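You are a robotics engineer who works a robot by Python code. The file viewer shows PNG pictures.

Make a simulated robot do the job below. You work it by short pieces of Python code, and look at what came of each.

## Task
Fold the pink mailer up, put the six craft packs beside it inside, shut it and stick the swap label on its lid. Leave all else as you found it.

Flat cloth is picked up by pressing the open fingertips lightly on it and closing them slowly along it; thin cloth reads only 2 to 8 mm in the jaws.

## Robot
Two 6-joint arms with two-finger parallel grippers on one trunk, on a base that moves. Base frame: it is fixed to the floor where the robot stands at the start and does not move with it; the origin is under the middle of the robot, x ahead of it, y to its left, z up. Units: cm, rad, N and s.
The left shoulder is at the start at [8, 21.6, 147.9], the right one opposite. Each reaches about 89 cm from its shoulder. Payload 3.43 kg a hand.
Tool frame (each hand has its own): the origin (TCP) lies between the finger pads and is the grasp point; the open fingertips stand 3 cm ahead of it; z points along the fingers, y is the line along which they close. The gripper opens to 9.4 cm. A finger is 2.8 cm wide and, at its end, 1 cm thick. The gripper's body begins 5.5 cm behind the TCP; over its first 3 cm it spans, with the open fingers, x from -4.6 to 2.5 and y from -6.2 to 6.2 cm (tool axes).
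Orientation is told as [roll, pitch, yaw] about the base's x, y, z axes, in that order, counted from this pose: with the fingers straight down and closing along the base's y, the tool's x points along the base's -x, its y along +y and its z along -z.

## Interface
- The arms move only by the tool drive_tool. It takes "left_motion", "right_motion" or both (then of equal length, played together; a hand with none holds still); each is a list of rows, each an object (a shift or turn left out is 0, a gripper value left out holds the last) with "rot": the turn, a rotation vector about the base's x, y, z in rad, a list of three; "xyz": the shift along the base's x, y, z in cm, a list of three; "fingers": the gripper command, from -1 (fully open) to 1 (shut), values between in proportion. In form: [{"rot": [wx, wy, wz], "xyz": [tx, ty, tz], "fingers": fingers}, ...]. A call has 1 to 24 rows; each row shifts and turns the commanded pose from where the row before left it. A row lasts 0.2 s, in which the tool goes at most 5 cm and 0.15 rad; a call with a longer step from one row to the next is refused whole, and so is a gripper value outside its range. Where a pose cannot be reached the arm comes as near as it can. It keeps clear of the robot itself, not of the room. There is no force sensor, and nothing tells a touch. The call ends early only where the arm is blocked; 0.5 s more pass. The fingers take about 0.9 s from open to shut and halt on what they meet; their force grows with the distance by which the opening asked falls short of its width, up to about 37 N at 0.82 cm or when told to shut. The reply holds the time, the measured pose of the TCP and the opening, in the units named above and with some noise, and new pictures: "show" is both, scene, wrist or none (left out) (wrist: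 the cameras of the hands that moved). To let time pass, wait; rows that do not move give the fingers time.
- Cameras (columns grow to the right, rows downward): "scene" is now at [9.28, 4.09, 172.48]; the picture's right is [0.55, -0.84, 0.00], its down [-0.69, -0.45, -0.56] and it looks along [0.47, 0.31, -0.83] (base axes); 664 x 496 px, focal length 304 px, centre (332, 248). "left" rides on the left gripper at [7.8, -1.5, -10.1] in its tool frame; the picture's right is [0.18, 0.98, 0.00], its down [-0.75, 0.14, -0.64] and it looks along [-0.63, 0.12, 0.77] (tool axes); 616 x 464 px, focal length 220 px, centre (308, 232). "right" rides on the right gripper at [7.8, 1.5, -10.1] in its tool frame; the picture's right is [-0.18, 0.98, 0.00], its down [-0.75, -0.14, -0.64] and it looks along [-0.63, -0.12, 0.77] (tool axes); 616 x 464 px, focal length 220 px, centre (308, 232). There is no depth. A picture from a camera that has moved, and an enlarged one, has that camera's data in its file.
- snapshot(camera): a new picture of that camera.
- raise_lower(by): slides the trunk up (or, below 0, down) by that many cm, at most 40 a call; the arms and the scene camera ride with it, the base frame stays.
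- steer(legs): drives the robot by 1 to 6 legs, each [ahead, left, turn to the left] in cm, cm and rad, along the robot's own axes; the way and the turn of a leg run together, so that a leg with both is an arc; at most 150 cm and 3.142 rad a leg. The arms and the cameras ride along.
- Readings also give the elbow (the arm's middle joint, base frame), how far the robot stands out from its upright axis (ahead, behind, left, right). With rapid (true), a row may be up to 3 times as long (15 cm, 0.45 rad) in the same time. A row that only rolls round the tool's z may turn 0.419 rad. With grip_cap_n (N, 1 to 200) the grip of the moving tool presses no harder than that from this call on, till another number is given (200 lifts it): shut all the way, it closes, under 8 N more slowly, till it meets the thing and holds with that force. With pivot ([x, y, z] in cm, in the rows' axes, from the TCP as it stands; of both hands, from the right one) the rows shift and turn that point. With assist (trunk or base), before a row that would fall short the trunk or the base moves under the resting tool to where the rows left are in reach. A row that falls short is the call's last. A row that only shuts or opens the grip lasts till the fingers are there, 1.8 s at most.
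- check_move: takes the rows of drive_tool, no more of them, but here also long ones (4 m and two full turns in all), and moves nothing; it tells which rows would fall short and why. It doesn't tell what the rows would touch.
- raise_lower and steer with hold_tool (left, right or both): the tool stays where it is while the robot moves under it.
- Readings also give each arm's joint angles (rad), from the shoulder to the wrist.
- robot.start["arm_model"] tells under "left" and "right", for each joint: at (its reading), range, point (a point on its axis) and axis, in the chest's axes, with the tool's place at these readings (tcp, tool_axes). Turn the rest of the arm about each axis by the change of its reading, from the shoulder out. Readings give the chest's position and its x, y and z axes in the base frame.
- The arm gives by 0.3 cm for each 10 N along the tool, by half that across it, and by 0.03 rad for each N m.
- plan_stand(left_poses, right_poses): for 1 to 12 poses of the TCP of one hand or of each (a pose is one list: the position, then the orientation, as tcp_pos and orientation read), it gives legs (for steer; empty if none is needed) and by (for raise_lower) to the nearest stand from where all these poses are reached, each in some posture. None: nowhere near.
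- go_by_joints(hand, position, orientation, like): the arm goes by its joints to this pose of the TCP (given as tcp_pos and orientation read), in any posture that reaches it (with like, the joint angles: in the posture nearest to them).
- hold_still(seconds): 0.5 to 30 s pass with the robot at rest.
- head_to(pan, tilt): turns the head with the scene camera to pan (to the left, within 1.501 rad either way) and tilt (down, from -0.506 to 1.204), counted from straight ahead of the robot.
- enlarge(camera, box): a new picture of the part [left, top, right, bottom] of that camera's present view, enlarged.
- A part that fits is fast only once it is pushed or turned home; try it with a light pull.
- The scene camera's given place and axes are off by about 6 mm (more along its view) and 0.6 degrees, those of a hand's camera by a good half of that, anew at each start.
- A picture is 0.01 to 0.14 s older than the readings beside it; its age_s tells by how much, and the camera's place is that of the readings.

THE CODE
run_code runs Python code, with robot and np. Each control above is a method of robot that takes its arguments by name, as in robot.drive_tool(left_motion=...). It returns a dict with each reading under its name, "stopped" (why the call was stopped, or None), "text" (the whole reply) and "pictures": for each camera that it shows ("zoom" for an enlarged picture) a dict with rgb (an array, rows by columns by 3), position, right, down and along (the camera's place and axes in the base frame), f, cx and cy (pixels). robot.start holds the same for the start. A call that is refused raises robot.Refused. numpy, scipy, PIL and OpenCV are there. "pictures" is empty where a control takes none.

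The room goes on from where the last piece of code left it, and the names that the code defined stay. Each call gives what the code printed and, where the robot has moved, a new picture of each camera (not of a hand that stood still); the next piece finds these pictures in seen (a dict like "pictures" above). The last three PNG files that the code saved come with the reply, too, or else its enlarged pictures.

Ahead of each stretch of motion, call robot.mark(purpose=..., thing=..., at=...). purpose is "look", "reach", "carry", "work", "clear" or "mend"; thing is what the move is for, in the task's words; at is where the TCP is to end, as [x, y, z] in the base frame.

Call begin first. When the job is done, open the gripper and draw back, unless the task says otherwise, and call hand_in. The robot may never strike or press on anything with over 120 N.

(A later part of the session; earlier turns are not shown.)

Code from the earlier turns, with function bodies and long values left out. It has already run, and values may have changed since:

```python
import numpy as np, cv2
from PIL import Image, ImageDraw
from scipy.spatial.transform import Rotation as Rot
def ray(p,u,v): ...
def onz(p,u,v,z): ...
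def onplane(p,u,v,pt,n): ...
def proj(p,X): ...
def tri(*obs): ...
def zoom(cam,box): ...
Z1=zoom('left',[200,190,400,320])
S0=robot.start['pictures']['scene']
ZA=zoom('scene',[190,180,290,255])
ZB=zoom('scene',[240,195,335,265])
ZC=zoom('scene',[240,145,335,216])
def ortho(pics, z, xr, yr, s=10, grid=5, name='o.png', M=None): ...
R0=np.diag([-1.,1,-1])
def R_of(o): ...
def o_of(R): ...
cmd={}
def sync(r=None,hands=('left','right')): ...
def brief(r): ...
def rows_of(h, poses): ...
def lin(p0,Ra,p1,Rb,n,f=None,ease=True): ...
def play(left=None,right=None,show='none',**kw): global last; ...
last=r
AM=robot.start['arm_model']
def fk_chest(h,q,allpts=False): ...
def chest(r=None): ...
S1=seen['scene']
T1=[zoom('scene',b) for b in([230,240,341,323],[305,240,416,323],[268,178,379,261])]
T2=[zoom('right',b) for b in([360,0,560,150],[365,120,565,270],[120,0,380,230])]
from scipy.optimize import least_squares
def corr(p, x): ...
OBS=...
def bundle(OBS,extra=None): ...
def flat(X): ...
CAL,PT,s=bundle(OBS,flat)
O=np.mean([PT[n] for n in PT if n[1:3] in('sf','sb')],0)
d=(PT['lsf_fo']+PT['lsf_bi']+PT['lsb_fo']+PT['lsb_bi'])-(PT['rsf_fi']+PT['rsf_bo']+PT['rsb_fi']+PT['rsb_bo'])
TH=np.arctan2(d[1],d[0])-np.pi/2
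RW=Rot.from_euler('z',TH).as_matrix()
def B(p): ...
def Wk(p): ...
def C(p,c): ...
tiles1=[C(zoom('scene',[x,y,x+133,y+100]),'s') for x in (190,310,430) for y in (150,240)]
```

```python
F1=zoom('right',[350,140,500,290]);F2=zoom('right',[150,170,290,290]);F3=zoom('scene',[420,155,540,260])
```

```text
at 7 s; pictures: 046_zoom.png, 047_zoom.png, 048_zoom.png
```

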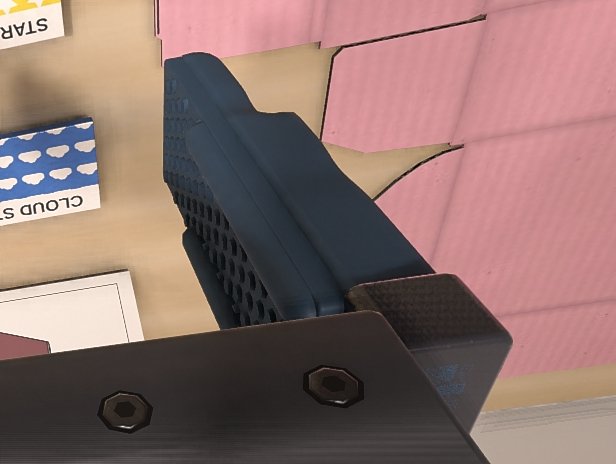

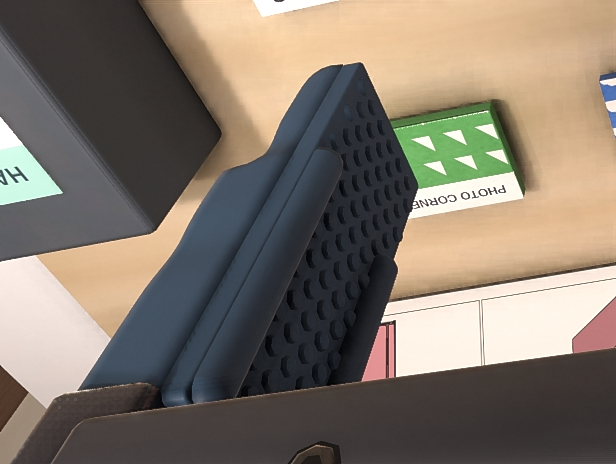

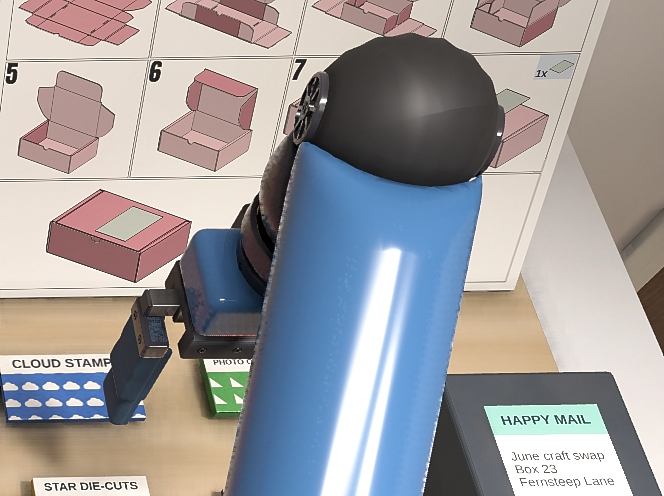

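```python
tp=np.array(last['right_tcp_pos']);TR=R_of(last['right_orientation'])
for name,cal in(('raw',np.zeros(6)),('cal',CAL['r'])):
  for p,uv,y in[(F2,(360,64),-4.69),(F2,(418,182),-4.69),(F1,(165,58),4.69),(F1,(164,182),4.69)]:
    X=onplane(corr(p,cal),*uv,tp+TR@[0,0,3],TR[:,2]);print(name,TR.T@(X-tp))
# closed-form IK (spherical wrist)
def ik_all(h,p,R,ch=None):
    c,Cm=ch if ch is not None else chest()
    p=Cm.T@(np.array(p)-c);R=Cm.T@R
    sh=np.array([7.97,21.56 if h=='left' else -21.57,0.02]);w=p-20.5*R[:,2]-sh
    L1=np.hypot(np.hypot(6.27,18.84),30.54);L2=np.hypot(np.hypot(9.94,29.93),5.26)
    sg=1 if h=='left' else -1
    yaw=np.arctan2(w[1],w[0]);r=np.hypot(w[0],w[1]);d=np.hypot(r,w[2])
    cb=(d*d-L1*L1-L2*L2)/(2*L1*L2)
    if abs(cb)>1: return [],d
    b=np.arccos(cb);a=np.arctan2(r,-w[2])-np.arctan2(L2*np.sin(b),L1+L2*np.cos(b))
    m=AM['left'];a0=np.arctan2(np.hypot(6.27,18.84),30.54);f0=np.arctan2(np.hypot(9.94,29.93),-5.26)
    q=np.zeros(7);q[0]=sg*yaw;q[1]=a-a0+m['at'][1];q[3]=b-(f0-a0)+m['at'][3]
    P0,Q0=fk_chest(h,q)     # wrist joints at zero
    D=Q0.T@R                # = Rz(s5*q5) Ry(s6*q6) Rz(s7*q7) in the zero tool frame (with a turn about z)
    # axes at the zero wrist, in that tool frame
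    ax=[]
    for j in(4,5,6):
        q2=q.copy();q2[j]+=1e-3;ax.append(Rot.from_matrix(Q0.T@fk_chest(h,q2)[1]).as_rotvec()/1e-3)
    e=Rot.from_matrix(D).as_euler('ZYZ');out=[]
    s5,s6,s7=np.sign(ax[0][2]),np.sign(ax[1][1]),np.sign(ax[2][2])
    wrap=lambda x:(x+np.pi)%(2*np.pi)-np.pi
    for E in(e,[e[0]+np.pi,-e[1],e[2]+np.pi]):
        qq=q.copy();qq[4],qq[5],qq[6]=wrap(E[0])*s5,E[1]*s6,wrap(E[2])*s7;out.append(qq)
    return out,d
def margin(h,q):
    rg=np.array(AM[h]['range']);m=np.minimum(q-rg[:,0],rg[:,1]-q);m[2]=9;return m
def ik(h,p,R,like=None,ch=None):
    S,d=ik_all(h,p,R,ch)
    if not S: return None
    like=np.array(last[h+'_joint angles'] if like is None else like)
    return min(S,key=lambda q:np.abs(q-like).sum())
import warnings;warnings.filterwarnings('ignore')
for h in('left','right'): print(ik(h,*cmd[h]),last[h+'_joint angles'])
q=np.array([.3,.2,0,1.5,.7,-1.1,.4])
for h in('left','right'):
    c,Cm=chest();P,Q=fk_chest(h,q);print(ik(h,c+Cm@P,Cm@Q,q))
```

```text
raw [ 1.92 -4.51  3.  ]
raw [-0.61 -4.42  3.  ]
raw [2.07 4.84 3.  ]
raw [-0.79  4.88  3.  ]
cal [ 1.61 -4.54  3.  ]
cal [-0.95 -4.47  3.  ]
cal [1.69 4.93 3.  ]
cal [-1.2   4.94  3.  ]
[ 1.1   0.25  0.    1.76 -0.   -2.01 -1.1 ] [1.096, 0.246, 0.0, 1.77, -0.003, -2.012, -1.098]
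[ 0.25  0.33  0.    1.67  0.   -2.   -0.25] [0.25, 0.326, 0.0, 1.677, 0.0, -2.005, -0.25]
[ 0.3  0.2  0.   1.5  0.7 -1.1  0.4]
[ 0.3  0.2  0.   1.5  0.7 -1.1  0.4]
at 7 s; pictures: none, as the robot has not moved
```

```python
F4=zoom('left',[190,150,290,225]);F5=zoom('left',[340,180,440,255]);F6=zoom('right',[350,145,450,220])
```

```text
at 7 s; pictures: 049_zoom.png, 050_zoom.png, 051_zoom.png
```

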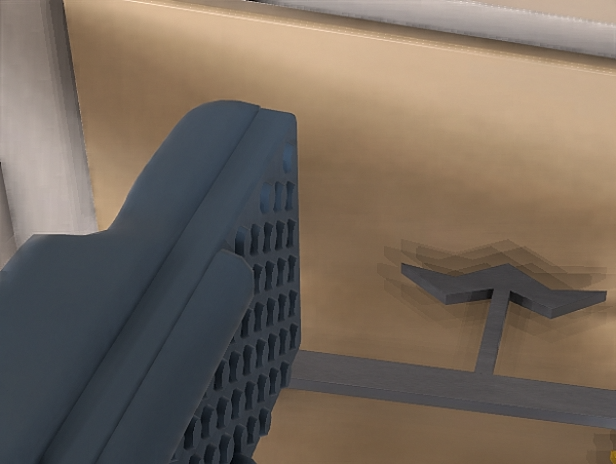

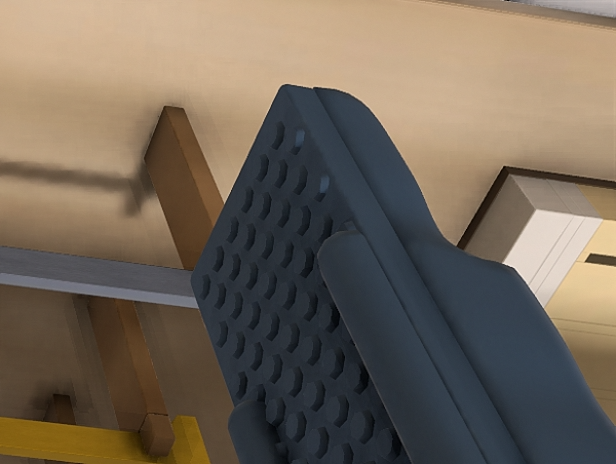

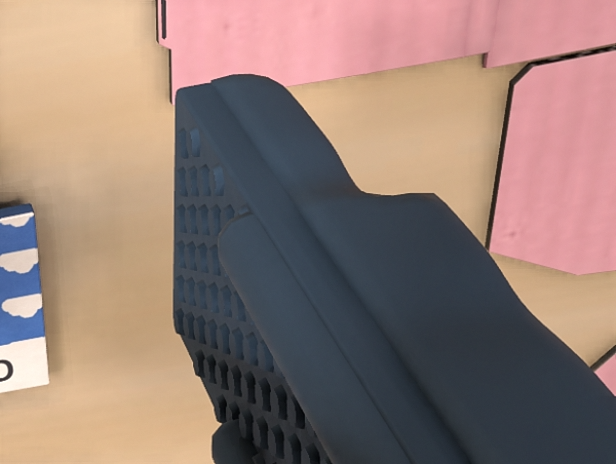

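```python
def toolpose(h,r=None):
    r=r or last
    return np.array(r[h+'_tcp_pos'],float),R_of(r[h+'_orientation'])
for h,p in(('left',F4),('right',F6)):
    tp,TR=toolpose(h);print(h,TR.T@(p['position']-tp),[np.round(TR.T@p[k],4).tolist() for k in('right','down','along')])
CAMT={}
for c,sg in(('l',-1),('r',1)):
    rt=np.array([-0.1838*sg,0.983,0]);al=np.array([-0.6305,-0.118*sg,0.7672]);rt/=np.linalg.norm(rt);al/=np.linalg.norm(al)
    CAMT[c]=dict(position=np.array([7.8,1.46*sg,-10.06]),right=rt,down=np.cross(al,rt),along=al)
def tcam(p,c): return {**p,**CAMT[c]}
FING=[(tcam(F4,'l'),'l',(296,113),0,-1),(tcam(F4,'l'),'l',(301,348),1,-1),(tcam(F5,'l'),'l',(284,84),0,1),(tcam(F5,'l'),'l',(191,279),1,1),
      (tcam(F6,'r'),'r',(176,89),0,1),(tcam(F6,'r'),'r',(174,331),1,1),(tcam(F2,'r'),'r',(360,64),0,-1),(tcam(F2,'r'),'r',(418,182),1,-1)]
for p,c,uv,k,sg in FING: print(c,onz(p,*uv,3.0),onplane(p,*uv,[0,sg*4.7,0],[0,1,0]))
def bundle(OBS,extra=None,x0=None):
    names=list(OBS);X0=np.array([tri(*[(C(p,c),u,v) for p,c,u,v in OBS[n]])[0] for n in names])
    def res(x):
        Cc={'s':x[:6],'r':x[6:12],'l':x[12:18]};g=x[18:22];X=x[22:].reshape(-1,3);out=[];cache={}
        for i,n in enumerate(names):
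            for p,c,u,v in OBS[n]:
                if id(p) not in cache: cache[id(p)]=corr(p,Cc[c])
                q=cache[id(p)];d=np.linalg.norm(X[i]-q['position'])
                out+=list((proj(q,X[i])-[u,v])/np.hypot(1.0,0.07*q['f']/d))
        for p,c,uv,k,sg in FING:
            out+=list((proj(corr(p,Cc[c]),[g[k],sg*g[3],g[2]])-uv)/3)
        out+=[(g[0]+g[1])/.1,(g[0]-g[1]-2.75)/.1,(g[2]-2.95)/.3,(g[3]-4.7)/.05]
        out+=list(x[:6]/[.3,.3,.5,.006,.006,.006])+list(x[6:12]/[.17,.17,.3,.0035,.0035,.0035])+list(x[12:18]/[.17,.17,.3,.0035,.0035,.0035])
        if extra: out+=extra(dict(zip(names,X)))
        return np.array(out)
    s=least_squares(res,np.r_[CAL['s'],CAL['r'],CAL['l'],1.4,-1.4,3,4.7,X0.ravel()],x_scale='jac')
    print('cost',s.cost,'finger',s.x[18:22])
    return {'s':s.x[:6],'r':s.x[6:12],'l':s.x[12:18]},dict(zip(names,s.x[22:].reshape(-1,3))),s
def flat(X):
    z=np.array([X[n][2] for n in X if not n.startswith('_')]);return list((z-z.mean())/0.05)
CAL,PT,s=bundle(OBS,flat);print({k:np.round(v,4).tolist() for k,v in CAL.items()})
for n in('rsf_fi','rsb_bo','lsf_fo','lsb_bi','fw_r','fw_l','notch_l','rin_f','lin_f','rbe_tip'):print(n,Wk(PT[n]))
```

```text
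left [  7.62  -1.27 -10.09] [[0.1836, 0.9831, 0.0001], [-0.7546, 0.141, -0.6409], [-0.63, 0.1176, 0.7676]]
right [ 7.88  1.6  -9.98] [[-0.1842, 0.9829, 0.0002], [-0.7534, -0.1411, -0.6423], [-0.6313, -0.1184, 0.7664]]
l [ 1.36 -4.69  3.  ] [ 1.35 -4.7   3.03]
l [-1.51 -4.69  3.  ] [-1.55 -4.7   3.06]
l [1.37 5.11 3.  ] [1.78 4.7  2.18]
l [-1.39  5.1   3.  ] [-0.83  4.7   2.2 ]
r [1.94 4.72 3.  ] [1.97 4.7  2.92]
r [-0.88  4.75  3.  ] [-0.74  4.7   2.8 ]
r [ 1.82 -4.67  3.  ] [ 1.79 -4.7   3.06]
r [-0.73 -4.58  3.  ] [-0.9  -4.7   3.26]
cost 37.88073758275362 finger [ 1.41 -1.34  2.96  4.74]
{'s': [0.3773, 0.0383, 0.4263, -0.0078, -0.0058, -0.0056], 'r': [0.1065, 0.4106, 0.1486, -0.0007, -0.0047, 0.0045], 'l': [-0.1927, -0.1195, 0.3863, 0.001, 0.0002, 0.0012]}
rsf_fi [ -5.35 -10.62  80.89]
rsb_bo [  5.58 -11.06  80.89]
lsf_fo [-5.29 10.72 80.89]
lsb_bi [ 5.57 10.3  80.9 ]
fw_r [-14.53 -11.23  80.88]
fw_l [-14.53  10.89  80.89]
notch_l [-14.55   0.95  80.89]
rin_f [ -6.71 -26.6   80.89]
lin_f [-6.7  26.17 80.88]
rbe_tip [ 13.03 -18.07  80.9 ]
at 7 s; pictures: none, as the robot has not moved
```

```python
O=np.mean([PT[n] for n in PT if n[1:3] in('sf','sb')],0);ZT=O[2];O[2]=ZT   # work z = 0 on the card's top face
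print('O',O)
X,e=tri((C(S0,'s'),95,140),(C(S1,'s'),131,285));print('cabinet top front corner',Wk(X),e)
X,e=tri((C(S0,'s'),217,50),(C(S1,'s'),192,92));print('cabinet top back corner',Wk(X),e)
for h in('left','right'): print(h,Wk(cmd[h][0]))
def unit(v): v=np.array(v,float);return v/np.linalg.norm(v)
def RT(d,cam=None,y=None):
    # work-frame tool axes from the finger direction and the camera side (or tool y)
    z=unit(d)
    if cam is not None: x=unit(np.array(cam,float)-z*(z@cam));yy=np.cross(z,x)
    else: yy=unit(np.array(y,float)-z*(z@y));x=np.cross(yy,z)
    return np.array([x,yy,z]).T
def rot(ax,deg): return Rot.from_rotvec(unit(ax)*np.radians(deg)).as_matrix()
def sd(a): return np.sin(np.radians(a))
def cd(a): return np.cos(np.radians(a))
def G(gap): return float(np.clip(1-2*gap/9.4,-1,1))
def cur(h): return Wk(cmd[h][0]),RW.T@cmd[h][1]
def meas(h,r=None):
    p,R=toolpose(h,r);return Wk(p),RW.T@R
def toB(ps): return [(B(p),RW@R,f) for p,R,f in ps]
def path(h,way,v=4.0,w=0.13,start=None,ease=True):
    # way: list of (p,R,f[,speed]) in the work frame; resampled into rows along the polyline
    p,R=start if start is not None else cur(h);K=[(p,R,None)];T=[0]
    for wp in way:
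        q,Q,f=np.array(wp[0],float),wp[1],wp[2];vv=wp[3] if len(wp)>3 else v
        T.append(T[-1]+max(np.linalg.norm(q-p)/vv,np.linalg.norm(Rot.from_matrix(Q@R.T).as_rotvec())/w,1e-6));K.append((q,Q,f));p,R=q,Q
    n=max(1,int(np.ceil(T[-1]-1e-6)));ts=list(np.arange(1,n+1)*T[-1]/n)
    if ease and n>=3:
        dt=T[-1]/(n+1);ts=[0.4*dt]+[dt*(i+0.2) if i<n else T[-1]-0.35*dt for i in range(1,n+1)]+[T[-1]]
        ts=sorted(set(ts))
    out=[]
    for t in ts:
        i=min(max(np.searchsorted(T,t-1e-9),1),len(T)-1);s=np.clip((t-T[i-1])/(T[i]-T[i-1]),0,1)
        rv=Rot.from_matrix(K[i][1]@K[i-1][1].T).as_rotvec()
        out.append((K[i-1][0]+(K[i][0]-K[i-1][0])*s,Rot.from_rotvec(rv*s).as_matrix()@K[i-1][1],K[i][2]))
    return out
def check(h,ps,dz=0,like=None,verbose=True,shift=(0,0,0)):
    c,Cm=chest();c=c+[0,0,dz]+RW@np.array(shift,float);q=np.array(last[h+'_joint angles'] if like is None else like);worst=(9,None);jump=0;dm=0
    for i,(p,R,f) in enumerate(ps):
        q2=ik(h,B(p),RW@R,q,(c,Cm));dm=max(dm,ik_all(h,B(p),RW@R,(c,Cm))[1])
        if q2 is None: print(h,'row',i,'out of reach',p,round(dm,1));return None
        m=margin(h,q2)
        if m.min()<worst[0]: worst=(round(m.min(),2),'row',i,'joint',int(m.argmin())+1)
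        if i or like is None: jump=max(jump,np.abs(q2-q).max())
        q=q2
    if verbose: print(h,'rows',len(ps),'margin',worst,'max joint step',round(jump,2),'wrist dist',round(dm,1),'end q',q)
    return q
def go(left=None,right=None,quiet=False,**kw):
    r=play(left=toB(left) if left else None,right=toB(right) if right else None,**kw)
    for h,ps in(('left',left),('right',right)):
        if ps:
            p,R=meas(h);e=p-ps[-1][0];er=Rot.from_matrix(R@ps[-1][1].T).as_rotvec()
            if not quiet: print(h,'at',p,'err',e,'rot err',np.round(er,3).tolist(),'gap',r[h+'_finger_gap'])
    return r
def play(left=None,right=None,show='none',**kw):
    global last
    n=max(len(left or []),len(right or []));P={}
    for h,ps in(('left',left),('right',right)):
        if ps: P[h]=list(ps)+[(ps[-1][0],ps[-1][1],None)]*(n-len(ps))
    k=int(np.ceil(n/24));m=int(np.ceil(n/k))
    for i in range(0,n,m):
        a={h+'_motion':rows_of(h,P[h][i:i+m]) for h in P}
        r=robot.drive_tool(show=show if i+m>=n else 'none',**a,**kw);last=r
        for h in P: cmd[h]=[np.array(P[h][i:i+m][-1][0],float),P[h][i:i+m][-1][1]]
        far=max(np.linalg.norm(np.array(r[h+'_tcp_pos'])-cmd[h][0]) for h in P)
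        odd=[l for l in r['text'].split('\n') if l.split(':')[0] not in robot.start]
        if odd: print('NOTE',odd)
        if r['stopped'] or far>1.8:
            print('STOPPED',r['stopped'],far);print(r['text']);sync(r,P.keys());raise RuntimeError('move ended early')
    return r
def mark(purpose,thing,p): robot.mark(purpose=purpose,thing=thing,at=[round(float(a),1) for a in B(p)])
def padpose(P,R,gap,side,xoff=0.):
    # TCP that puts the tip edge of the pad on tool side +-y at P
    return np.array(P,float)-R@np.array([xoff,side*gap/2,3.0])
RH=RT([sd(10),0,-cd(10)],cam=[-1,0,0]);pH=np.array([1.0,4.5,0])-RH@[1.4,0,3]
def Rfront(a): return RT([sd(a),0,-cd(a)],cam=[0,-1,0])
for dz in(-4,-8,-12):
    print(dz)
    st=(cur('left')[0]+[0,0,dz],cur('left')[1])
    qL=check('left',path('left',[([-27,46,16],RH,None),([-22,27,14],RH,None),(pH+[-3,3,7],RH,None),(pH,RH,None)],start=st),dz)
    st=(cur('right')[0]+[0,0,dz],cur('right')[1])
    check('right',path('right',[(padpose([-16,-7,4],Rfront(5),4,1),Rfront(5),None),(padpose([-15.5,-7,0],Rfront(5),4,1),Rfront(5),None),(padpose([-3,-7,6],Rfront(45),4,1),Rfront(45),None)],start=st),dz)
```

```text
O [58.18 70.34 80.89]
cabinet top front corner [-18.76  36.61  35.07] [0.61, 0.61]
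cabinet top back corner [42.91 37.93 34.63] [0.29, 0.29]
left [-24.16  57.04  22.58]
right [ -1.52 -36.02  23.37]
-4
left rows 20 margin (np.float64(0.0), 'row', 0, 'joint', 6) max joint step 0.25 wrist dist 60.3 end q [-0.31  0.29  0.    1.2  -0.06 -1.33  0.34]
right rows 21 margin (np.float64(0.01), 'row', 0, 'joint', 6) max joint step 0.16 wrist dist 52.3 end q [-0.57 -0.1   0.    1.7  -0.47 -0.95 -0.87]
-8
left rows 20 margin (np.float64(-0.03), 'row', 2, 'joint', 6) max joint step 0.22 wrist dist 57.7 end q [-0.31  0.28  0.    1.35 -0.06 -1.46  0.33]
right rows 21 margin (np.float64(0.01), 'row', 0, 'joint', 6) max joint step 0.16 wrist dist 50.8 end q [-0.57 -0.1   0.    1.83 -0.44 -1.07 -0.94]
-12
left rows 20 margin (np.float64(-0.15), 'row', 3, 'joint', 6) max joint step 0.2 wrist dist 55.3 end q [-0.31  0.28  0.    1.48 -0.06 -1.59  0.33]
right rows 21 margin (np.float64(0.0), 'row', 1, 'joint', 6) max joint step 0.17 wrist dist 50.7 end q [-0.57 -0.09  0.    1.94 -0.41 -1.18 -1.  ]
at 7 s; pictures: none, as the robot has not moved
```

```python
sync()
pl=path('left',[([-27.5,49,18],RH,None),([-25,27,15.5],RH,None),(pH+[-1,1,11],RH,None)],v=4.5)
pr=path('right',[(padpose([-16,-7,10],Rfront(5),4,1),Rfront(5),G(4))],v=4.0,w=0.115)
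check('left',pl);check('right',pr)
print(robot.check_move(left_motion=rows_of('left',toB(pl)))['text'])
print(robot.check_move(right_motion=rows_of('right',toB(pr)))['text'])
```

```text
left rows 17 margin (np.float64(0.02), 'row', 0, 'joint', 6) max joint step 0.21 wrist dist 54.9 end q [-0.3   0.24  0.    1.5  -0.05 -1.57  0.31]
right rows 16 margin (np.float64(0.01), 'row', 0, 'joint', 6) max joint step 0.09 wrist dist 50.9 end q [-0.54 -0.04  0.    1.82 -0.04 -1.7  -1.06]
left hand would fall short: row 5, 6, 7, 8, 9, 10, 11, 12, 13, 14, 15, 16, 17 (row 5: the arm would meet the robot's body; short by 0.8 cm and 0.0 rad; another posture of the arm reaches the last pose; with assist the robot looks for a place from which the rows are in reach)
every row is in reach
at 7 s; pictures: scene
```

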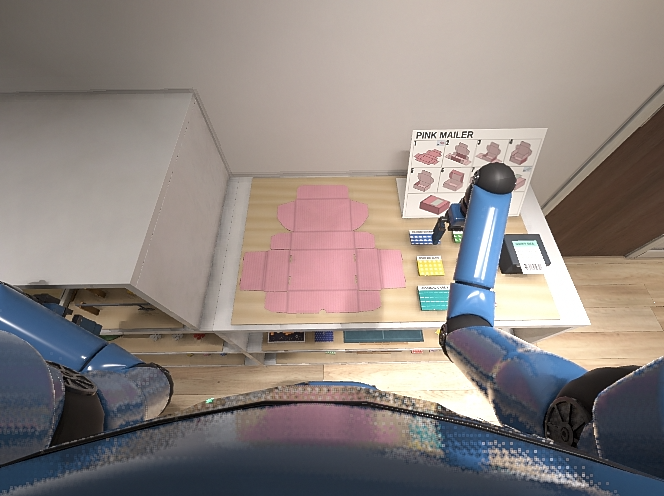

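```python
def cm(h,ps):
    t=robot.check_move(**{h+'_motion':rows_of(h,toB(ps))})['text'];return t
def thin(ps,n=24):
    if len(ps)<=n: return ps
    return [ps[int(round(i))] for i in np.linspace(0,len(ps)-1,n)]
RV=RT([0,0,-1],cam=[-1,0,0])
for x1,z1,x2,z2 in[(-25.3,17,-25,14),(-25.3,14,-25,11),(-25.3,12,-25,9)]:
    pl=path('left',[([x1,50,(z1+22)/2],RV,None),([x1,42,z1],RV,None),([x2,29,z2],RV,None),([-18,22,13],RV,None),(pH+[-1,1,11],RH,None)],v=4.5)
    check('left',pl);print(cm('left',pl))
    q=np.array(last['left_joint angles']);print([np.round(ik('left',B(p),RW@R,q)[[0,1,3]],2).tolist() for p,R,f in pl[3:12]])
```

```text
left rows 17 margin (np.float64(0.01), 'row', 0, 'joint', 6) max joint step 0.16 wrist dist 54.9 end q [-0.3   0.24  0.    1.5  -0.05 -1.57  0.31]
left hand would fall short: row 7, 8, 9, 10, 11 (row 7: the arm would meet the robot's body; short by 4.1 cm and 0.0 rad; another posture of the arm reaches the last pose; with assist the robot looks for a place from which the rows are in reach)
[[0.95, -0.07, 2.0], [0.87, -0.16, 2.05], [0.77, -0.24, 2.1], [0.65, -0.32, 2.13], [0.5, -0.38, 2.14], [0.34, -0.34, 2.1], [0.2, -0.28, 2.05], [0.08, -0.22, 1.99], [-0.01, -0.15, 1.93]]
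left rows 17 margin (np.float64(0.01), 'row', 0, 'joint', 6) max joint step 0.17 wrist dist 54.9 end q [-0.3   0.24  0.    1.5  -0.05 -1.57  0.31]
left hand would fall short: row 7, 8, 9, 10, 11, 12, 13 (row 7: the arm would meet the robot's body; short by 4.0 cm and 0.0 rad; another posture of the arm reaches the last pose; with assist the robot looks for a place from which the rows are in reach)
[[0.97, -0.07, 1.93], [0.89, -0.15, 1.96], [0.79, -0.24, 2.0], [0.67, -0.31, 2.03], [0.53, -0.37, 2.05], [0.36, -0.35, 2.05], [0.21, -0.29, 2.03], [0.09, -0.23, 1.99], [-0.0, -0.16, 1.94]]
left rows 18 margin (np.float64(0.02), 'row', 0, 'joint', 6) max joint step 0.15 wrist dist 54.9 end q [-0.3   0.24  0.    1.5  -0.05 -1.57  0.31]
left hand would fall short: row 7, 8, 9, 10, 11, 12, 13, 14 (row 7: the arm would meet the robot's body; short by 2.3 cm and 0.0 rad; another posture of the arm reaches the last pose; with assist the robot looks for a place from which the rows are in reach)
[[0.98, -0.05, 1.88], [0.92, -0.13, 1.9], [0.84, -0.2, 1.93], [0.73, -0.28, 1.96], [0.61, -0.34, 1.98], [0.45, -0.38, 1.99], [0.31, -0.33, 2.01], [0.18, -0.28, 2.01], [0.07, -0.21, 1.98]]
at 7 s; pictures: scene
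```

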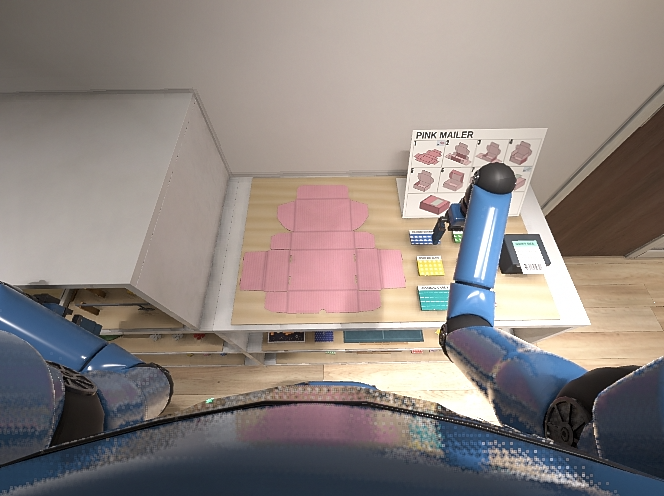

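```python
mark('reach','pink mailer',[-24.5,50,22.6])
r=robot.steer(legs=[[-0.5,-7.5,0.0]]);last=r;sync()
print(r['robot x, y, heading'],Wk([*r['robot x, y, heading'][:2],0]),cur('left')[0],cur('right')[0])
RY=rot([0,0,1],20)@RV
pl=path('left',[([-25.6,42,19],RY,None),([-24.6,35,17],RY,None),([-21.5,28.5,16],RY,None),([-15,20,15],RV,None),(pH+[-1,1,11],RH,None)],v=4.5)
check('left',pl);print(cm('left',pl))
pr=path('right',[(padpose([-16,-7,10],Rfront(5),4,1),Rfront(5),G(4))],v=4.0,w=0.115)
check('right',pr);print(cm('right',pr))
def handpts(p,R,gap=9.4):
    L=[]
    def box(x0,x1,y0,y1,z0,z1,st=1.0):
        g=np.meshgrid(*[np.linspace(a,b,max(2,int(np.ceil((b-a)/st))+1)) for a,b in((x0,x1),(y0,y1),(z0,z1))],indexing='ij')
        Q=np.stack([a.ravel() for a in g],1)
        m=(Q[:,0]==x0)|(Q[:,0]==x1)|(Q[:,1]==y0)|(Q[:,1]==y1)|(Q[:,2]==z0)|(Q[:,2]==z1);L.append(Q[m])
    for s in(1,-1):
        box(-1.4,1.4,*sorted([s*gap/2,s*(gap/2+1)]),0.5,3,.7);box(-1.4,1.4,*sorted([s*gap/2,s*(gap/2+1.5)]),-5.5,0.5,.7)
    box(-4.6,2.5,-6.2,6.2,-8.5,-5.5);box(-4.8,4,-5.2,5.2,-14,-8.5);box(4,10.5,-3.8,3.8,-14,-8.6);box(-4.2,4.2,-4.2,4.2,-25,-14,1.5)
    return np.vstack(L)@R.T+p
def cabinet_clear(ps):
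    m=99
    for p,R,f in ps:
        Q=handpts(p,R);d=np.linalg.norm(np.maximum(np.stack([-19.3-Q[:,0],36.4-Q[:,1],Q[:,2]-35.3],1),0),axis=1).min();m=min(m,d)
    return m
print([round(cabinet_clear([a]),1) for a in pl])
```

```text
[7.07, 52.01, 0.141] [-53.45  -9.55 -80.89] [-24.8   48.91  22.78] [ -2.24 -43.97  23.24]
left rows 16 margin (np.float64(0.0), 'row', 0, 'joint', 6) max joint step 0.14 wrist dist 53.9 end q [-0.11  0.2   0.    1.55 -0.02 -1.58  0.13]
every row is in reach
right rows 16 margin (np.float64(0.01), 'row', 0, 'joint', 6) max joint step 0.09 wrist dist 51.4 end q [-0.71  0.1   0.    1.66 -0.06 -1.69 -0.89]
every row is in reach
[np.float64(0.7), np.float64(0.4), np.float64(0.1), np.float64(0.0), np.float64(0.1), np.float64(0.6), np.float64(0.3), np.float64(1.9), np.float64(5.1), np.float64(8.4), np.float64(11.5), np.float64(14.3), np.float64(17.0), np.float64(19.8), np.float64(23.7), np.float64(24.7)]
at 9 s; pictures: scene, right, left
```

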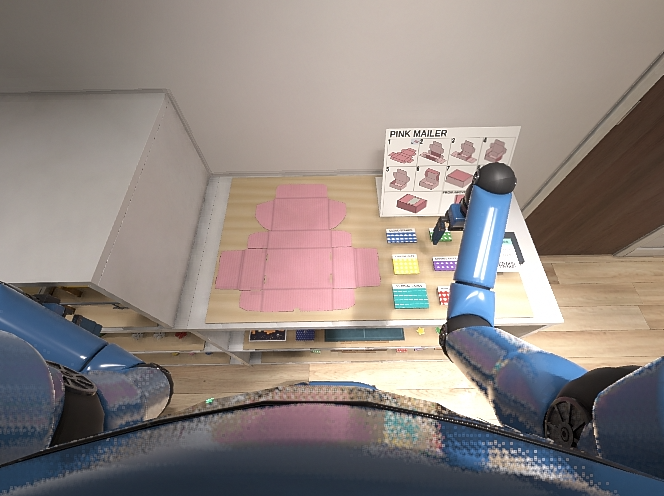

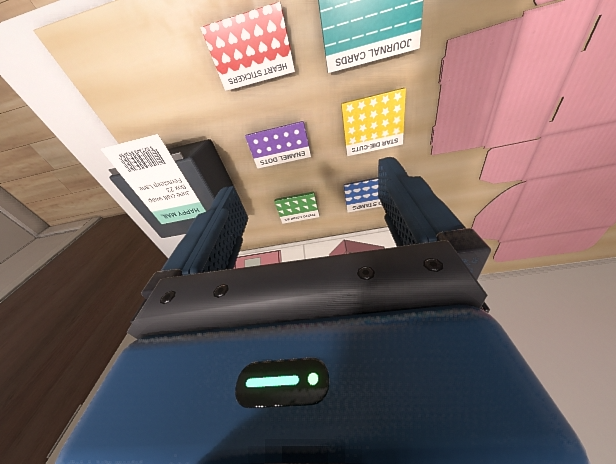

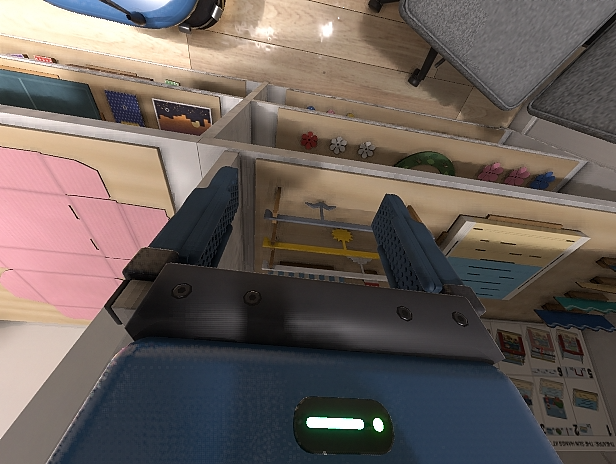

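```python
S2=seen['scene'];R2=seen['right'];L2=seen['left']
U={'rp1':zoom('right',[190,0,430,181]),'rp2':zoom('right',[230,80,430,231]),'rd':zoom('right',[80,115,250,243]),'rm':zoom('right',[416,0,616,151]),'rm2':zoom('right',[416,130,616,281]),
   'lm':zoom('left',[0,130,200,281]),'sp':zoom('scene',[375,220,500,314]),'sm1':zoom('scene',[208,238,319,321]),'sm2':zoom('scene',[280,238,391,321]),'sm3':zoom('scene',[245,178,356,261])}
for x1,x2,x3 in[(-26.8,-26.5,-25),(-26.3,-26,-24.5),(-27.5,-27.3,-25.5)]:
    pl=path('left',[([x1,45,20.5],RV,None),([x2,37,18],RV,None),([x3,29,16],rot([0,0,1],8)@RV,None),([-19,23,15],rot([0,0,1],8)@RV,None),(pH+[-1,1,11],RH,None)],v=4.5)
    check('left',pl);print(cm('left',pl));print([float(round(cabinet_clear([a]),1)) for a in pl])
Image.fromarray(U['lm']['rgb']).save('a.png');Image.fromarray(U['rd']['rgb']).save('b.png');Image.fromarray(U['rp1']['rgb']).save('c.png')
```

```text
left rows 15 margin (np.float64(0.0), 'row', 0, 'joint', 6) max joint step 0.18 wrist dist 53.9 end q [-0.11  0.2   0.    1.55 -0.02 -1.58  0.13]
every row is in reach
[1.3, 2.7, 2.6, 2.4, 1.9, 2.0, 3.0, 5.9, 8.7, 11.4, 14.2, 17.0, 19.7, 23.7, 24.7]
left rows 15 margin (np.float64(0.0), 'row', 0, 'joint', 6) max joint step 0.18 wrist dist 53.9 end q [-0.11  0.2   0.    1.55 -0.02 -1.58  0.13]
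every row is in reach
[1.1, 2.2, 2.1, 1.9, 1.4, 1.6, 3.1, 6.0, 8.8, 11.5, 14.3, 17.0, 19.8, 23.7, 24.7]
left rows 15 margin (np.float64(0.0), 'row', 0, 'joint', 6) max joint step 0.19 wrist dist 53.9 end q [-0.11  0.2   0.    1.55 -0.02 -1.58  0.13]
every row is in reach
[1.5, 3.2, 3.3, 3.2, 2.6, 2.4, 2.9, 5.7, 8.4, 11.2, 14.0, 16.9, 19.7, 23.7, 24.7]
at 9 s; pictures: scene, a.png, b.png, c.png
```

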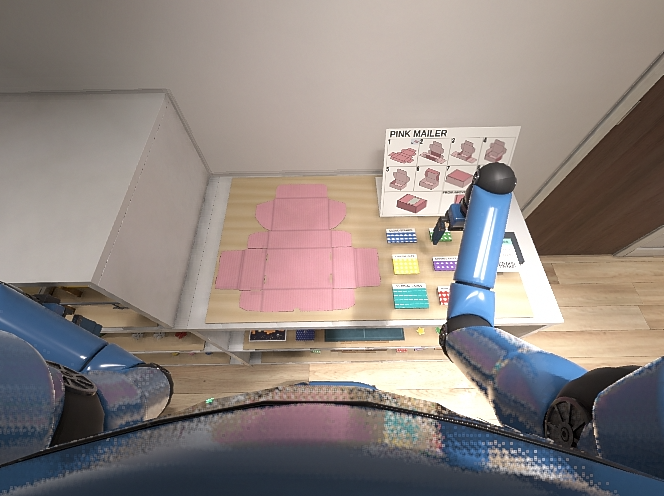

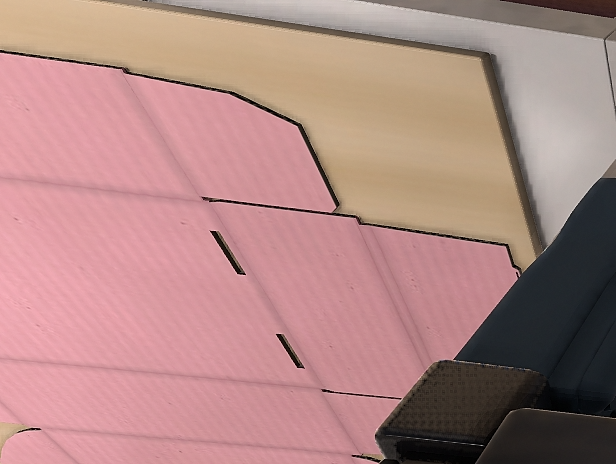

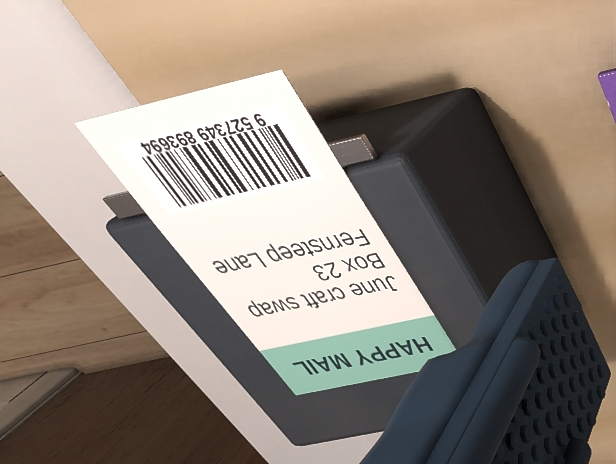

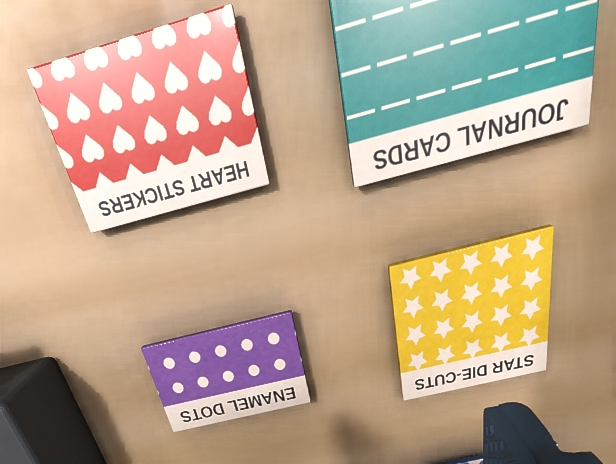

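```python
mark('reach','pink mailer',pH+[-1,1,4])
pr=path('right',[(padpose([-16,-7,10],Rfront(5),4,1),Rfront(5),G(4))],v=4.0,w=0.115)
r=go(left=pl,right=pr)
old={h:cur(h) for h in cmd}
r=robot.raise_lower(by=-7);last=r;sync()
for h in cmd: print(h,old[h][0],cur(h)[0])
print(r['chest position'])
```

```text
Traceback (most recent call last):
  File "code23", line 4, in <module>
    r=go(left=pl,right=pr)
  File "code18", line 51, in go
    r=play(left=toB(left) if left else None,right=toB(right) if right else None,**kw)
  File "code18", line 65, in play
    r=robot.drive_tool(show=show if i+m>=n else 'none',**a,**kw);last=r
Refused: row 14 steps farther than a row can; nothing moved
at 9 s; pictures: scene
```

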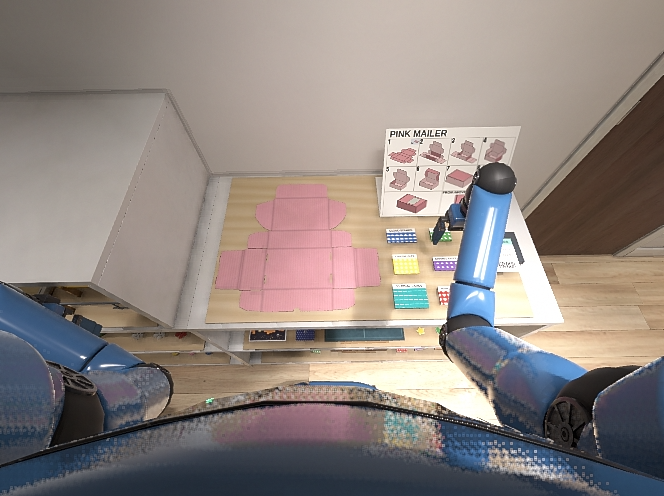

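```python
def path(h,way,v=4.0,w=0.13,start=None,ease=True,n=None):
    p,R=start if start is not None else cur(h);K=[(p,R,None)];T=[0]
    for wp in way:
        q,Q,f=np.array(wp[0],float),wp[1],wp[2];vv=wp[3] if len(wp)>3 else v
        T.append(T[-1]+max(np.linalg.norm(q-p)/vv,np.linalg.norm(Rot.from_matrix(Q@R.T).as_rotvec())/w,1e-6));K.append((q,Q,f));p,R=q,Q
    if ease and T[-1]>1.5:
        m=max(int(np.ceil(T[-1]-1.0-1e-6)),(n or 0)-2);st=np.array([.5]+[1]*m+[.5])
    else: st=np.ones(max(1,int(np.ceil(T[-1]-1e-6)),n or 0))
    ts=np.cumsum(st)/st.sum()*T[-1];out=[]
    for t in ts:
        i=min(max(np.searchsorted(T,t-1e-9),1),len(T)-1);s=np.clip((t-T[i-1])/(T[i]-T[i-1]),0,1)
        rv=Rot.from_matrix(K[i][1]@K[i-1][1].T).as_rotvec()
        out.append((K[i-1][0]+(K[i][0]-K[i-1][0])*s,Rot.from_rotvec(rv*s).as_matrix()@K[i-1][1],K[i][2]))
    return out
pl=path('left',[([-27.5,45,20.5],RV,None),([-27.3,37,18],RV,None),([-25.5,29,16],rot([0,0,1],8)@RV,None),([-19,23,15],rot([0,0,1],8)@RV,None),(pH+[-1,1,11],RH,None)],v=4.3)
pr=path('right',[(padpose([-16,-7,10],Rfront(5),4,1),Rfront(5),G(4))],v=4.0,w=0.13,n=len(pl))
print(cm('left',pl),cabinet_clear(pl),len(pl),len(pr))
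r=go(left=pl,right=pr)
old={h:cur(h) for h in cmd}
r=robot.raise_lower(by=-7);last=r;sync()
for h in cmd: print(h,old[h][0],cur(h)[0])
print(r['chest position'])
```

```text
every row is in reach 1.6849906869684474 15 15
NOTE ["left joints allow a turn about the tool's z of: [3.142, -2.793]", "right joints allow a turn about the tool's z of: [3.84, -2.094]"]
left at [ 1.02  6.12 14.03] err [ 0.16  0.62 -0.17] rot err [-0.005, 0.007, -0.004] gap 9.39
right at [-14.28  -6.67  13.21] err [-0.01  0.33  0.05] rot err [-0.0, -0.002, -0.005] gap 3.96
left [ 0.86  5.5  14.2 ] [1.19 6.01 6.98]
right [-14.27  -7.    13.16] [-14.21  -6.7    6.24]
[6.99, 51.85, 140.95]
at 15 s; pictures: scene, right, left
```

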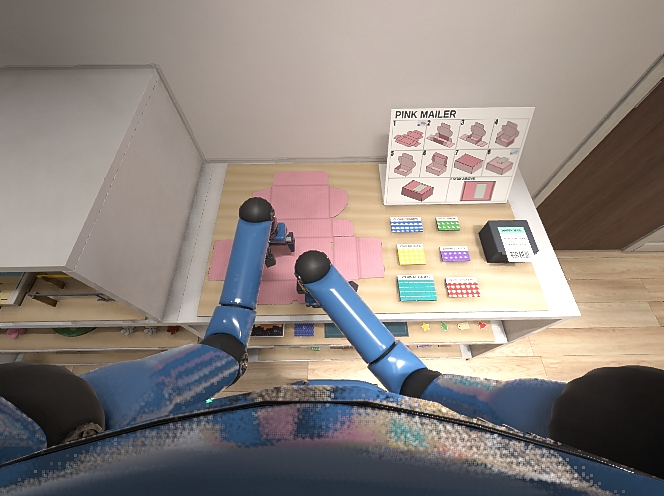

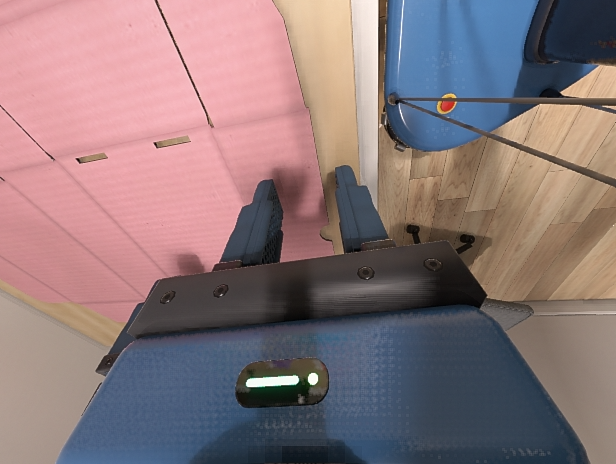

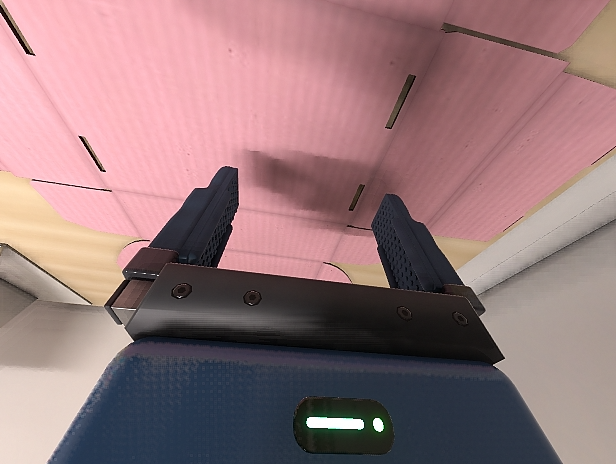

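```python
def avg(n=8,quiet=True):
    rs=[robot.snapshot(camera='left') for i in range(n)];out={}
    for h in('left','right'):
        P=np.array([r[h+'_tcp_pos'] for r in rs]);Oo=Rot.from_euler('xyz',[r[h+'_orientation'] for r in rs]).mean().as_matrix()@R0
        out[h]=(P.mean(0),Oo)
        if not quiet: print(h,Wk(P.mean(0)),P.std(0),'t',rs[0]['time'],rs[-1]['time'])
    return out
r=robot.snapshot(camera='left');print(r['text'][:300]);print(r.keys())
A=avg(8,False)
```

```text
taken
dict_keys(['stopped', 'text', 'taken', 'pictures'])
Traceback (most recent call last):
  File "code25", line 10, in <module>
    A=avg(8,False)
  File "code25", line 5, in avg
    P=np.array([r[h+'_tcp_pos'] for r in rs]);Oo=Rot.from_euler('xyz',[r[h+'_orientation'] for r in rs]).mean().as_matrix()@R0
                ~^^^^^^^^^^^^^^
KeyError: 'left_tcp_pos'
at 15 s; pictures: none, as the robot has not moved
```

```python
for c in('left','right','scene'):
    ps=[robot.snapshot(camera=c)['pictures'][c] for i in range(4)]
    print(c,[np.round(Wk(p['position']),2).tolist() for p in ps])
# mailer model, flat coordinates; hinge: point, axis (positive angle folds up/inwards)
def mir(P): return [(x,-y) for x,y in P]
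wing=[(14.9,10.28),(15.1,11.5),(15.8,12.8),(17.0,14.1),(18.8,15.4),(21.1,16.6),(26.2,16.6),(28.65,10.28)]
fear=[(-7.7,11.07),(-7.7,17.6),(-8.1,18),(-12.9,18),(-14.2,15.5),(-14.5,11.07)];bear=[(-x,y) for x,y in fear]
outer=[(-7.53,11.35),(7.53,11.35),(7.53,18.73),(-7.53,18.73)];spine=[(-7.17,18.73),(7.17,18.73),(7.17,19.38),(-7.17,19.38)]
inner=[(-7.17,19.38),(7.17,19.38),(6.8,26.48),(5.4,26.48),(5.2,26.8),(2.7,26.8),(2.5,26.48),(-2.5,26.48),(-2.7,26.8),(-5.2,26.8),(-5.4,26.48),(-6.8,26.48)]
PAN={'base':(None,None,None,[(-7.4,-11.35),(7.4,-11.35),(7.4,11.35),(-7.4,11.35)]),
'front':('base',(-7.4,0),(0,1,0),[(-7.4,11.07),(-14.68,11.07),(-14.68,1.12),(-13.65,0),(-14.68,-1.12),(-14.68,-11.07),(-7.4,-11.07)]),
'back':('base',(7.4,0),(0,-1,0),[(7.4,11.07),(14.83,11.07),(14.83,-11.07),(7.4,-11.07)]),
'lid':('back',(14.83,0),(0,-1,0),[(14.83,10.28),(29.15,10.28),(29.15,-10.28),(14.83,-10.28)]),
'flap':('lid',(29.15,0),(0,-1,0),[(29.15,9.85),(34.3,9.75),(35.5,9.2),(36,8),(36,-8),(35.5,-9.2),(34.3,-9.75),(29.15,-9.85)])}
for s,n,m in((1,'L',lambda P:P),(-1,'R',mir)):
    ax=(s,0,0)
    PAN['wing'+n]=('lid',(0,s*10.28),ax,m(wing));PAN['fear'+n]=('front',(0,s*11.07),ax,m(fear));PAN['bear'+n]=('back',(0,s*11.07),ax,m(bear))
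    PAN['out'+n]=('base',(0,s*11.35),ax,m(outer));PAN['sp'+n]=('out'+n,(0,s*18.73),ax,m(spine));PAN['in'+n]=('sp'+n,(0,s*19.38),ax,m(inner))
ST={'x':0.,'y':0.,'yaw':0.}
def frames(st):
    F={'base':(rot([0,0,1],st.get('yaw',0)),np.array([st.get('x',0),st.get('y',0),st.get('z',0)]))}
    for n,(par,hp,ax,P) in PAN.items():
        if par is None: continue
        R,t=F[par];Q=rot(ax,st.get(n,0));h=np.array([*hp,-0.1]);F[n]=(R@Q,t+R@(h-Q@h))
    return F
def mp(n,p,st=None):
    R,t=frames(st or ST)[n];p=np.array(p,float)
    if p.shape[-1]==2: p=np.concatenate([p,np.zeros(p.shape[:-1]+(1,))],-1)
    return p@R.T+t
SLOTS=[[(sx*2.41,sy*10.48),(sx*5.46,sy*10.48),(sx*5.46,sy*10.92),(sx*2.41,sy*10.92)] for sx in(1,-1) for sy in(1,-1)]
def overlay(p,c,name,st=None,scale=1.5,pts=(),only=None):
    q=C(p,c);I=Image.fromarray(p['rgb']);I=I.resize((int(I.width*scale),int(I.height*scale)),Image.LANCZOS);D=ImageDraw.Draw(I,'RGBA')
    polys=[mp(n,v[3],st) for n,v in PAN.items() if only is None or n in only]+[mp('base',s,st) for s in SLOTS]
    for P in polys:
        for a,b in zip(P,np.roll(P,-1,0)):
            X=B(np.linspace(a,b,12));ok=(X-q['position'])@q['along']>1;uv=proj(q,X[ok])*scale
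            if len(uv)>1: D.line([tuple(u) for u in uv],fill=(0,255,0,150))
    for X in pts:
        u,v=proj(q,B(X))*scale;D.ellipse([u-2,v-2,u+2,v+2],outline=(255,255,0,255))
    I.save(name)
R3=robot.snapshot(camera='right')['pictures']['right'];L3=robot.snapshot(camera='left')['pictures']['left']
overlay(R3,'r','a.png',scale=2);overlay(L3,'l','b.png',scale=2)
```

```text
left [[-8.25, 4.66, 15.63], [-8.25, 4.66, 15.63], [-8.25, 4.66, 15.63], [-8.25, 4.66, 15.63]]
right [[-16.69, -14.42, 16.18], [-16.69, -14.42, 16.18], [-16.69, -14.42, 16.18], [-16.69, -14.42, 16.18]]
scene [[-43.68, -9.86, 84.02], [-43.68, -9.86, 84.02], [-43.68, -9.86, 84.02], [-43.68, -9.86, 84.02]]
at 15 s; pictures: a.png, b.png
```

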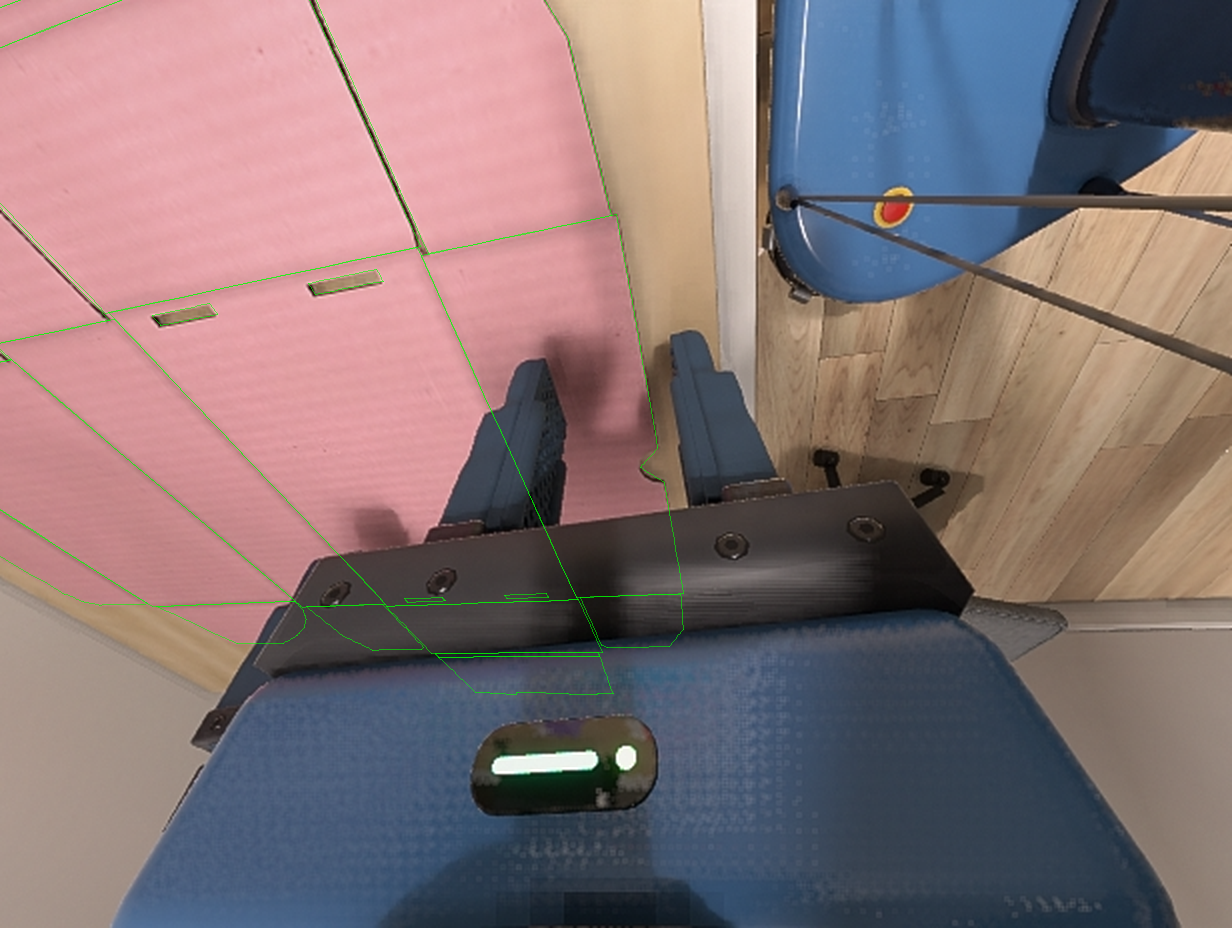

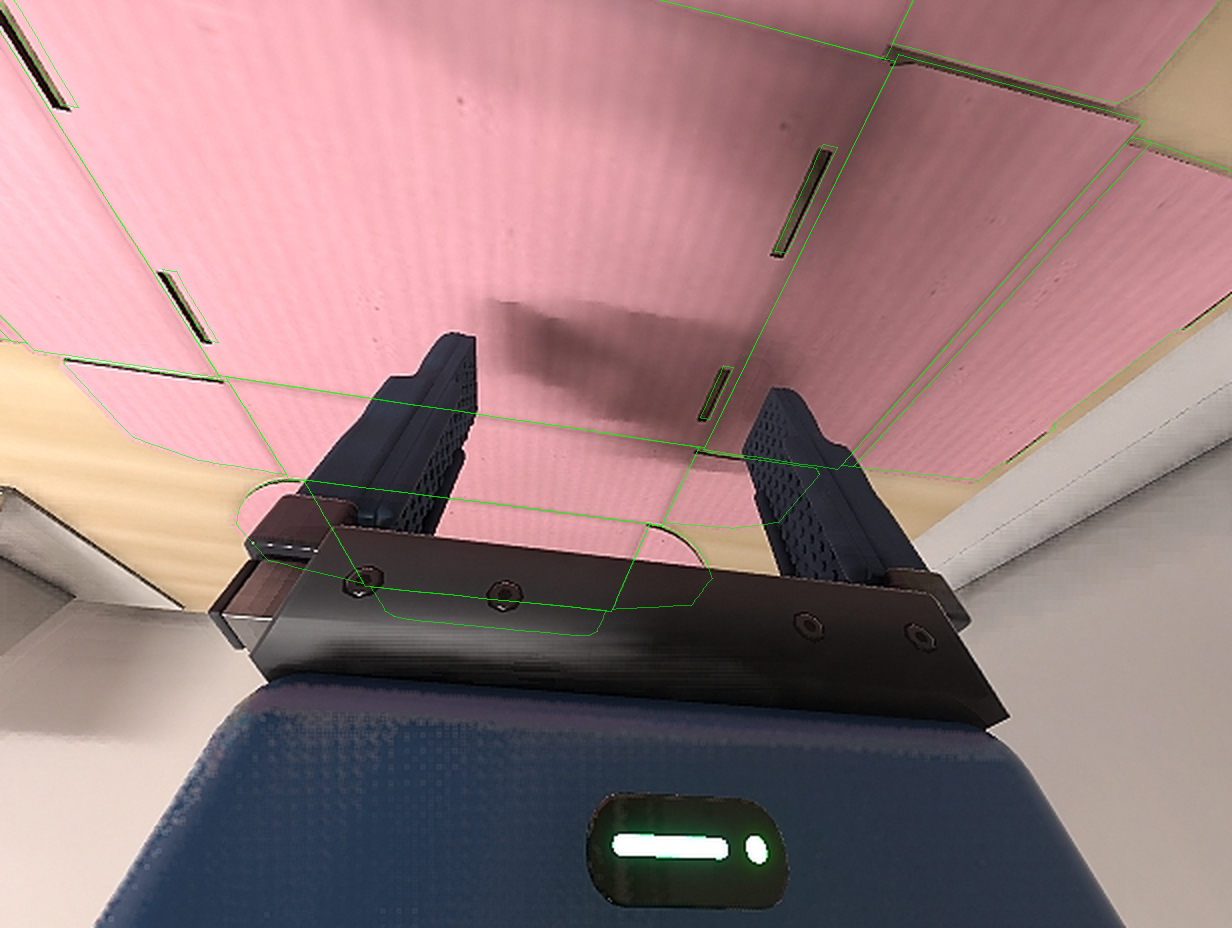

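```python
_play=play
def play(left=None,right=None,show='none',**kw):
    global last
    n=max(len(left or []),len(right or []));P={}
    for h,ps in(('left',left),('right',right)):
        if ps: P[h]=list(ps)+[(ps[-1][0],ps[-1][1],None)]*(n-len(ps))
    k=int(np.ceil(n/24));m=int(np.ceil(n/k))
    for i in range(0,n,m):
        a={h+'_motion':rows_of(h,P[h][i:i+m]) for h in P}
        r=robot.drive_tool(show=show if i+m>=n else 'none',**a,**kw);last=r
        for h in P: cmd[h]=[np.array(P[h][i:i+m][-1][0],float),P[h][i:i+m][-1][1]]
        far=max(np.linalg.norm(np.array(r[h+'_tcp_pos'])-cmd[h][0]) for h in P)
        odd=[l for l in r['text'].split('\n') if l.split(':')[0] not in robot.start and 'allow a turn' not in l]
        if odd: print('NOTE',odd)
        if r['stopped'] or far>1.8:
            print('STOPPED',r['stopped'],far);print(r['text']);sync(r,P.keys());raise RuntimeError('move ended early')
    return r
mark('reach','pink mailer',pH)
pl=path('left',[(pH+[0,0,.8],RH,None,1.5),(pH+[0,0,-0.5],RH,None,.4)])
pr=path('right',[(padpose([-15.5,-7,0.7],Rfront(5),4,1),Rfront(5),None,1.2),(padpose([-15.4,-7,-0.22],Rfront(5),4,1),Rfront(5),None,.3)])
r=go(left=pl,right=pr)
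def padedge(h,side,r=None):
    r=r or last;p,R=meas(h,r);return p+R@[0,side*r[h+'_finger_gap']/2,3]
p,R=meas('left');print('holder corner',p+R@[1.4,0,3],'pad edge',padedge('right',1),r['chest position'])
z=zoom('right',[260,120,400,250])
```

```text
left at [1.77 4.64 3.51] err [-0.09  0.14  0.81] rot err [-0.001, -0.006, 0.007] gap 9.38
right at [-13.91  -6.98   3.23] err [-0.24  0.02  0.29] rot err [0.0, -0.002, 0.004] gap 3.96
holder corner [0.93 4.63 0.31] pad edge [-15.61  -6.99   0.07] [6.64, 51.84, 140.95]
at 16 s; pictures: scene, right, left, 107_zoom.png
```

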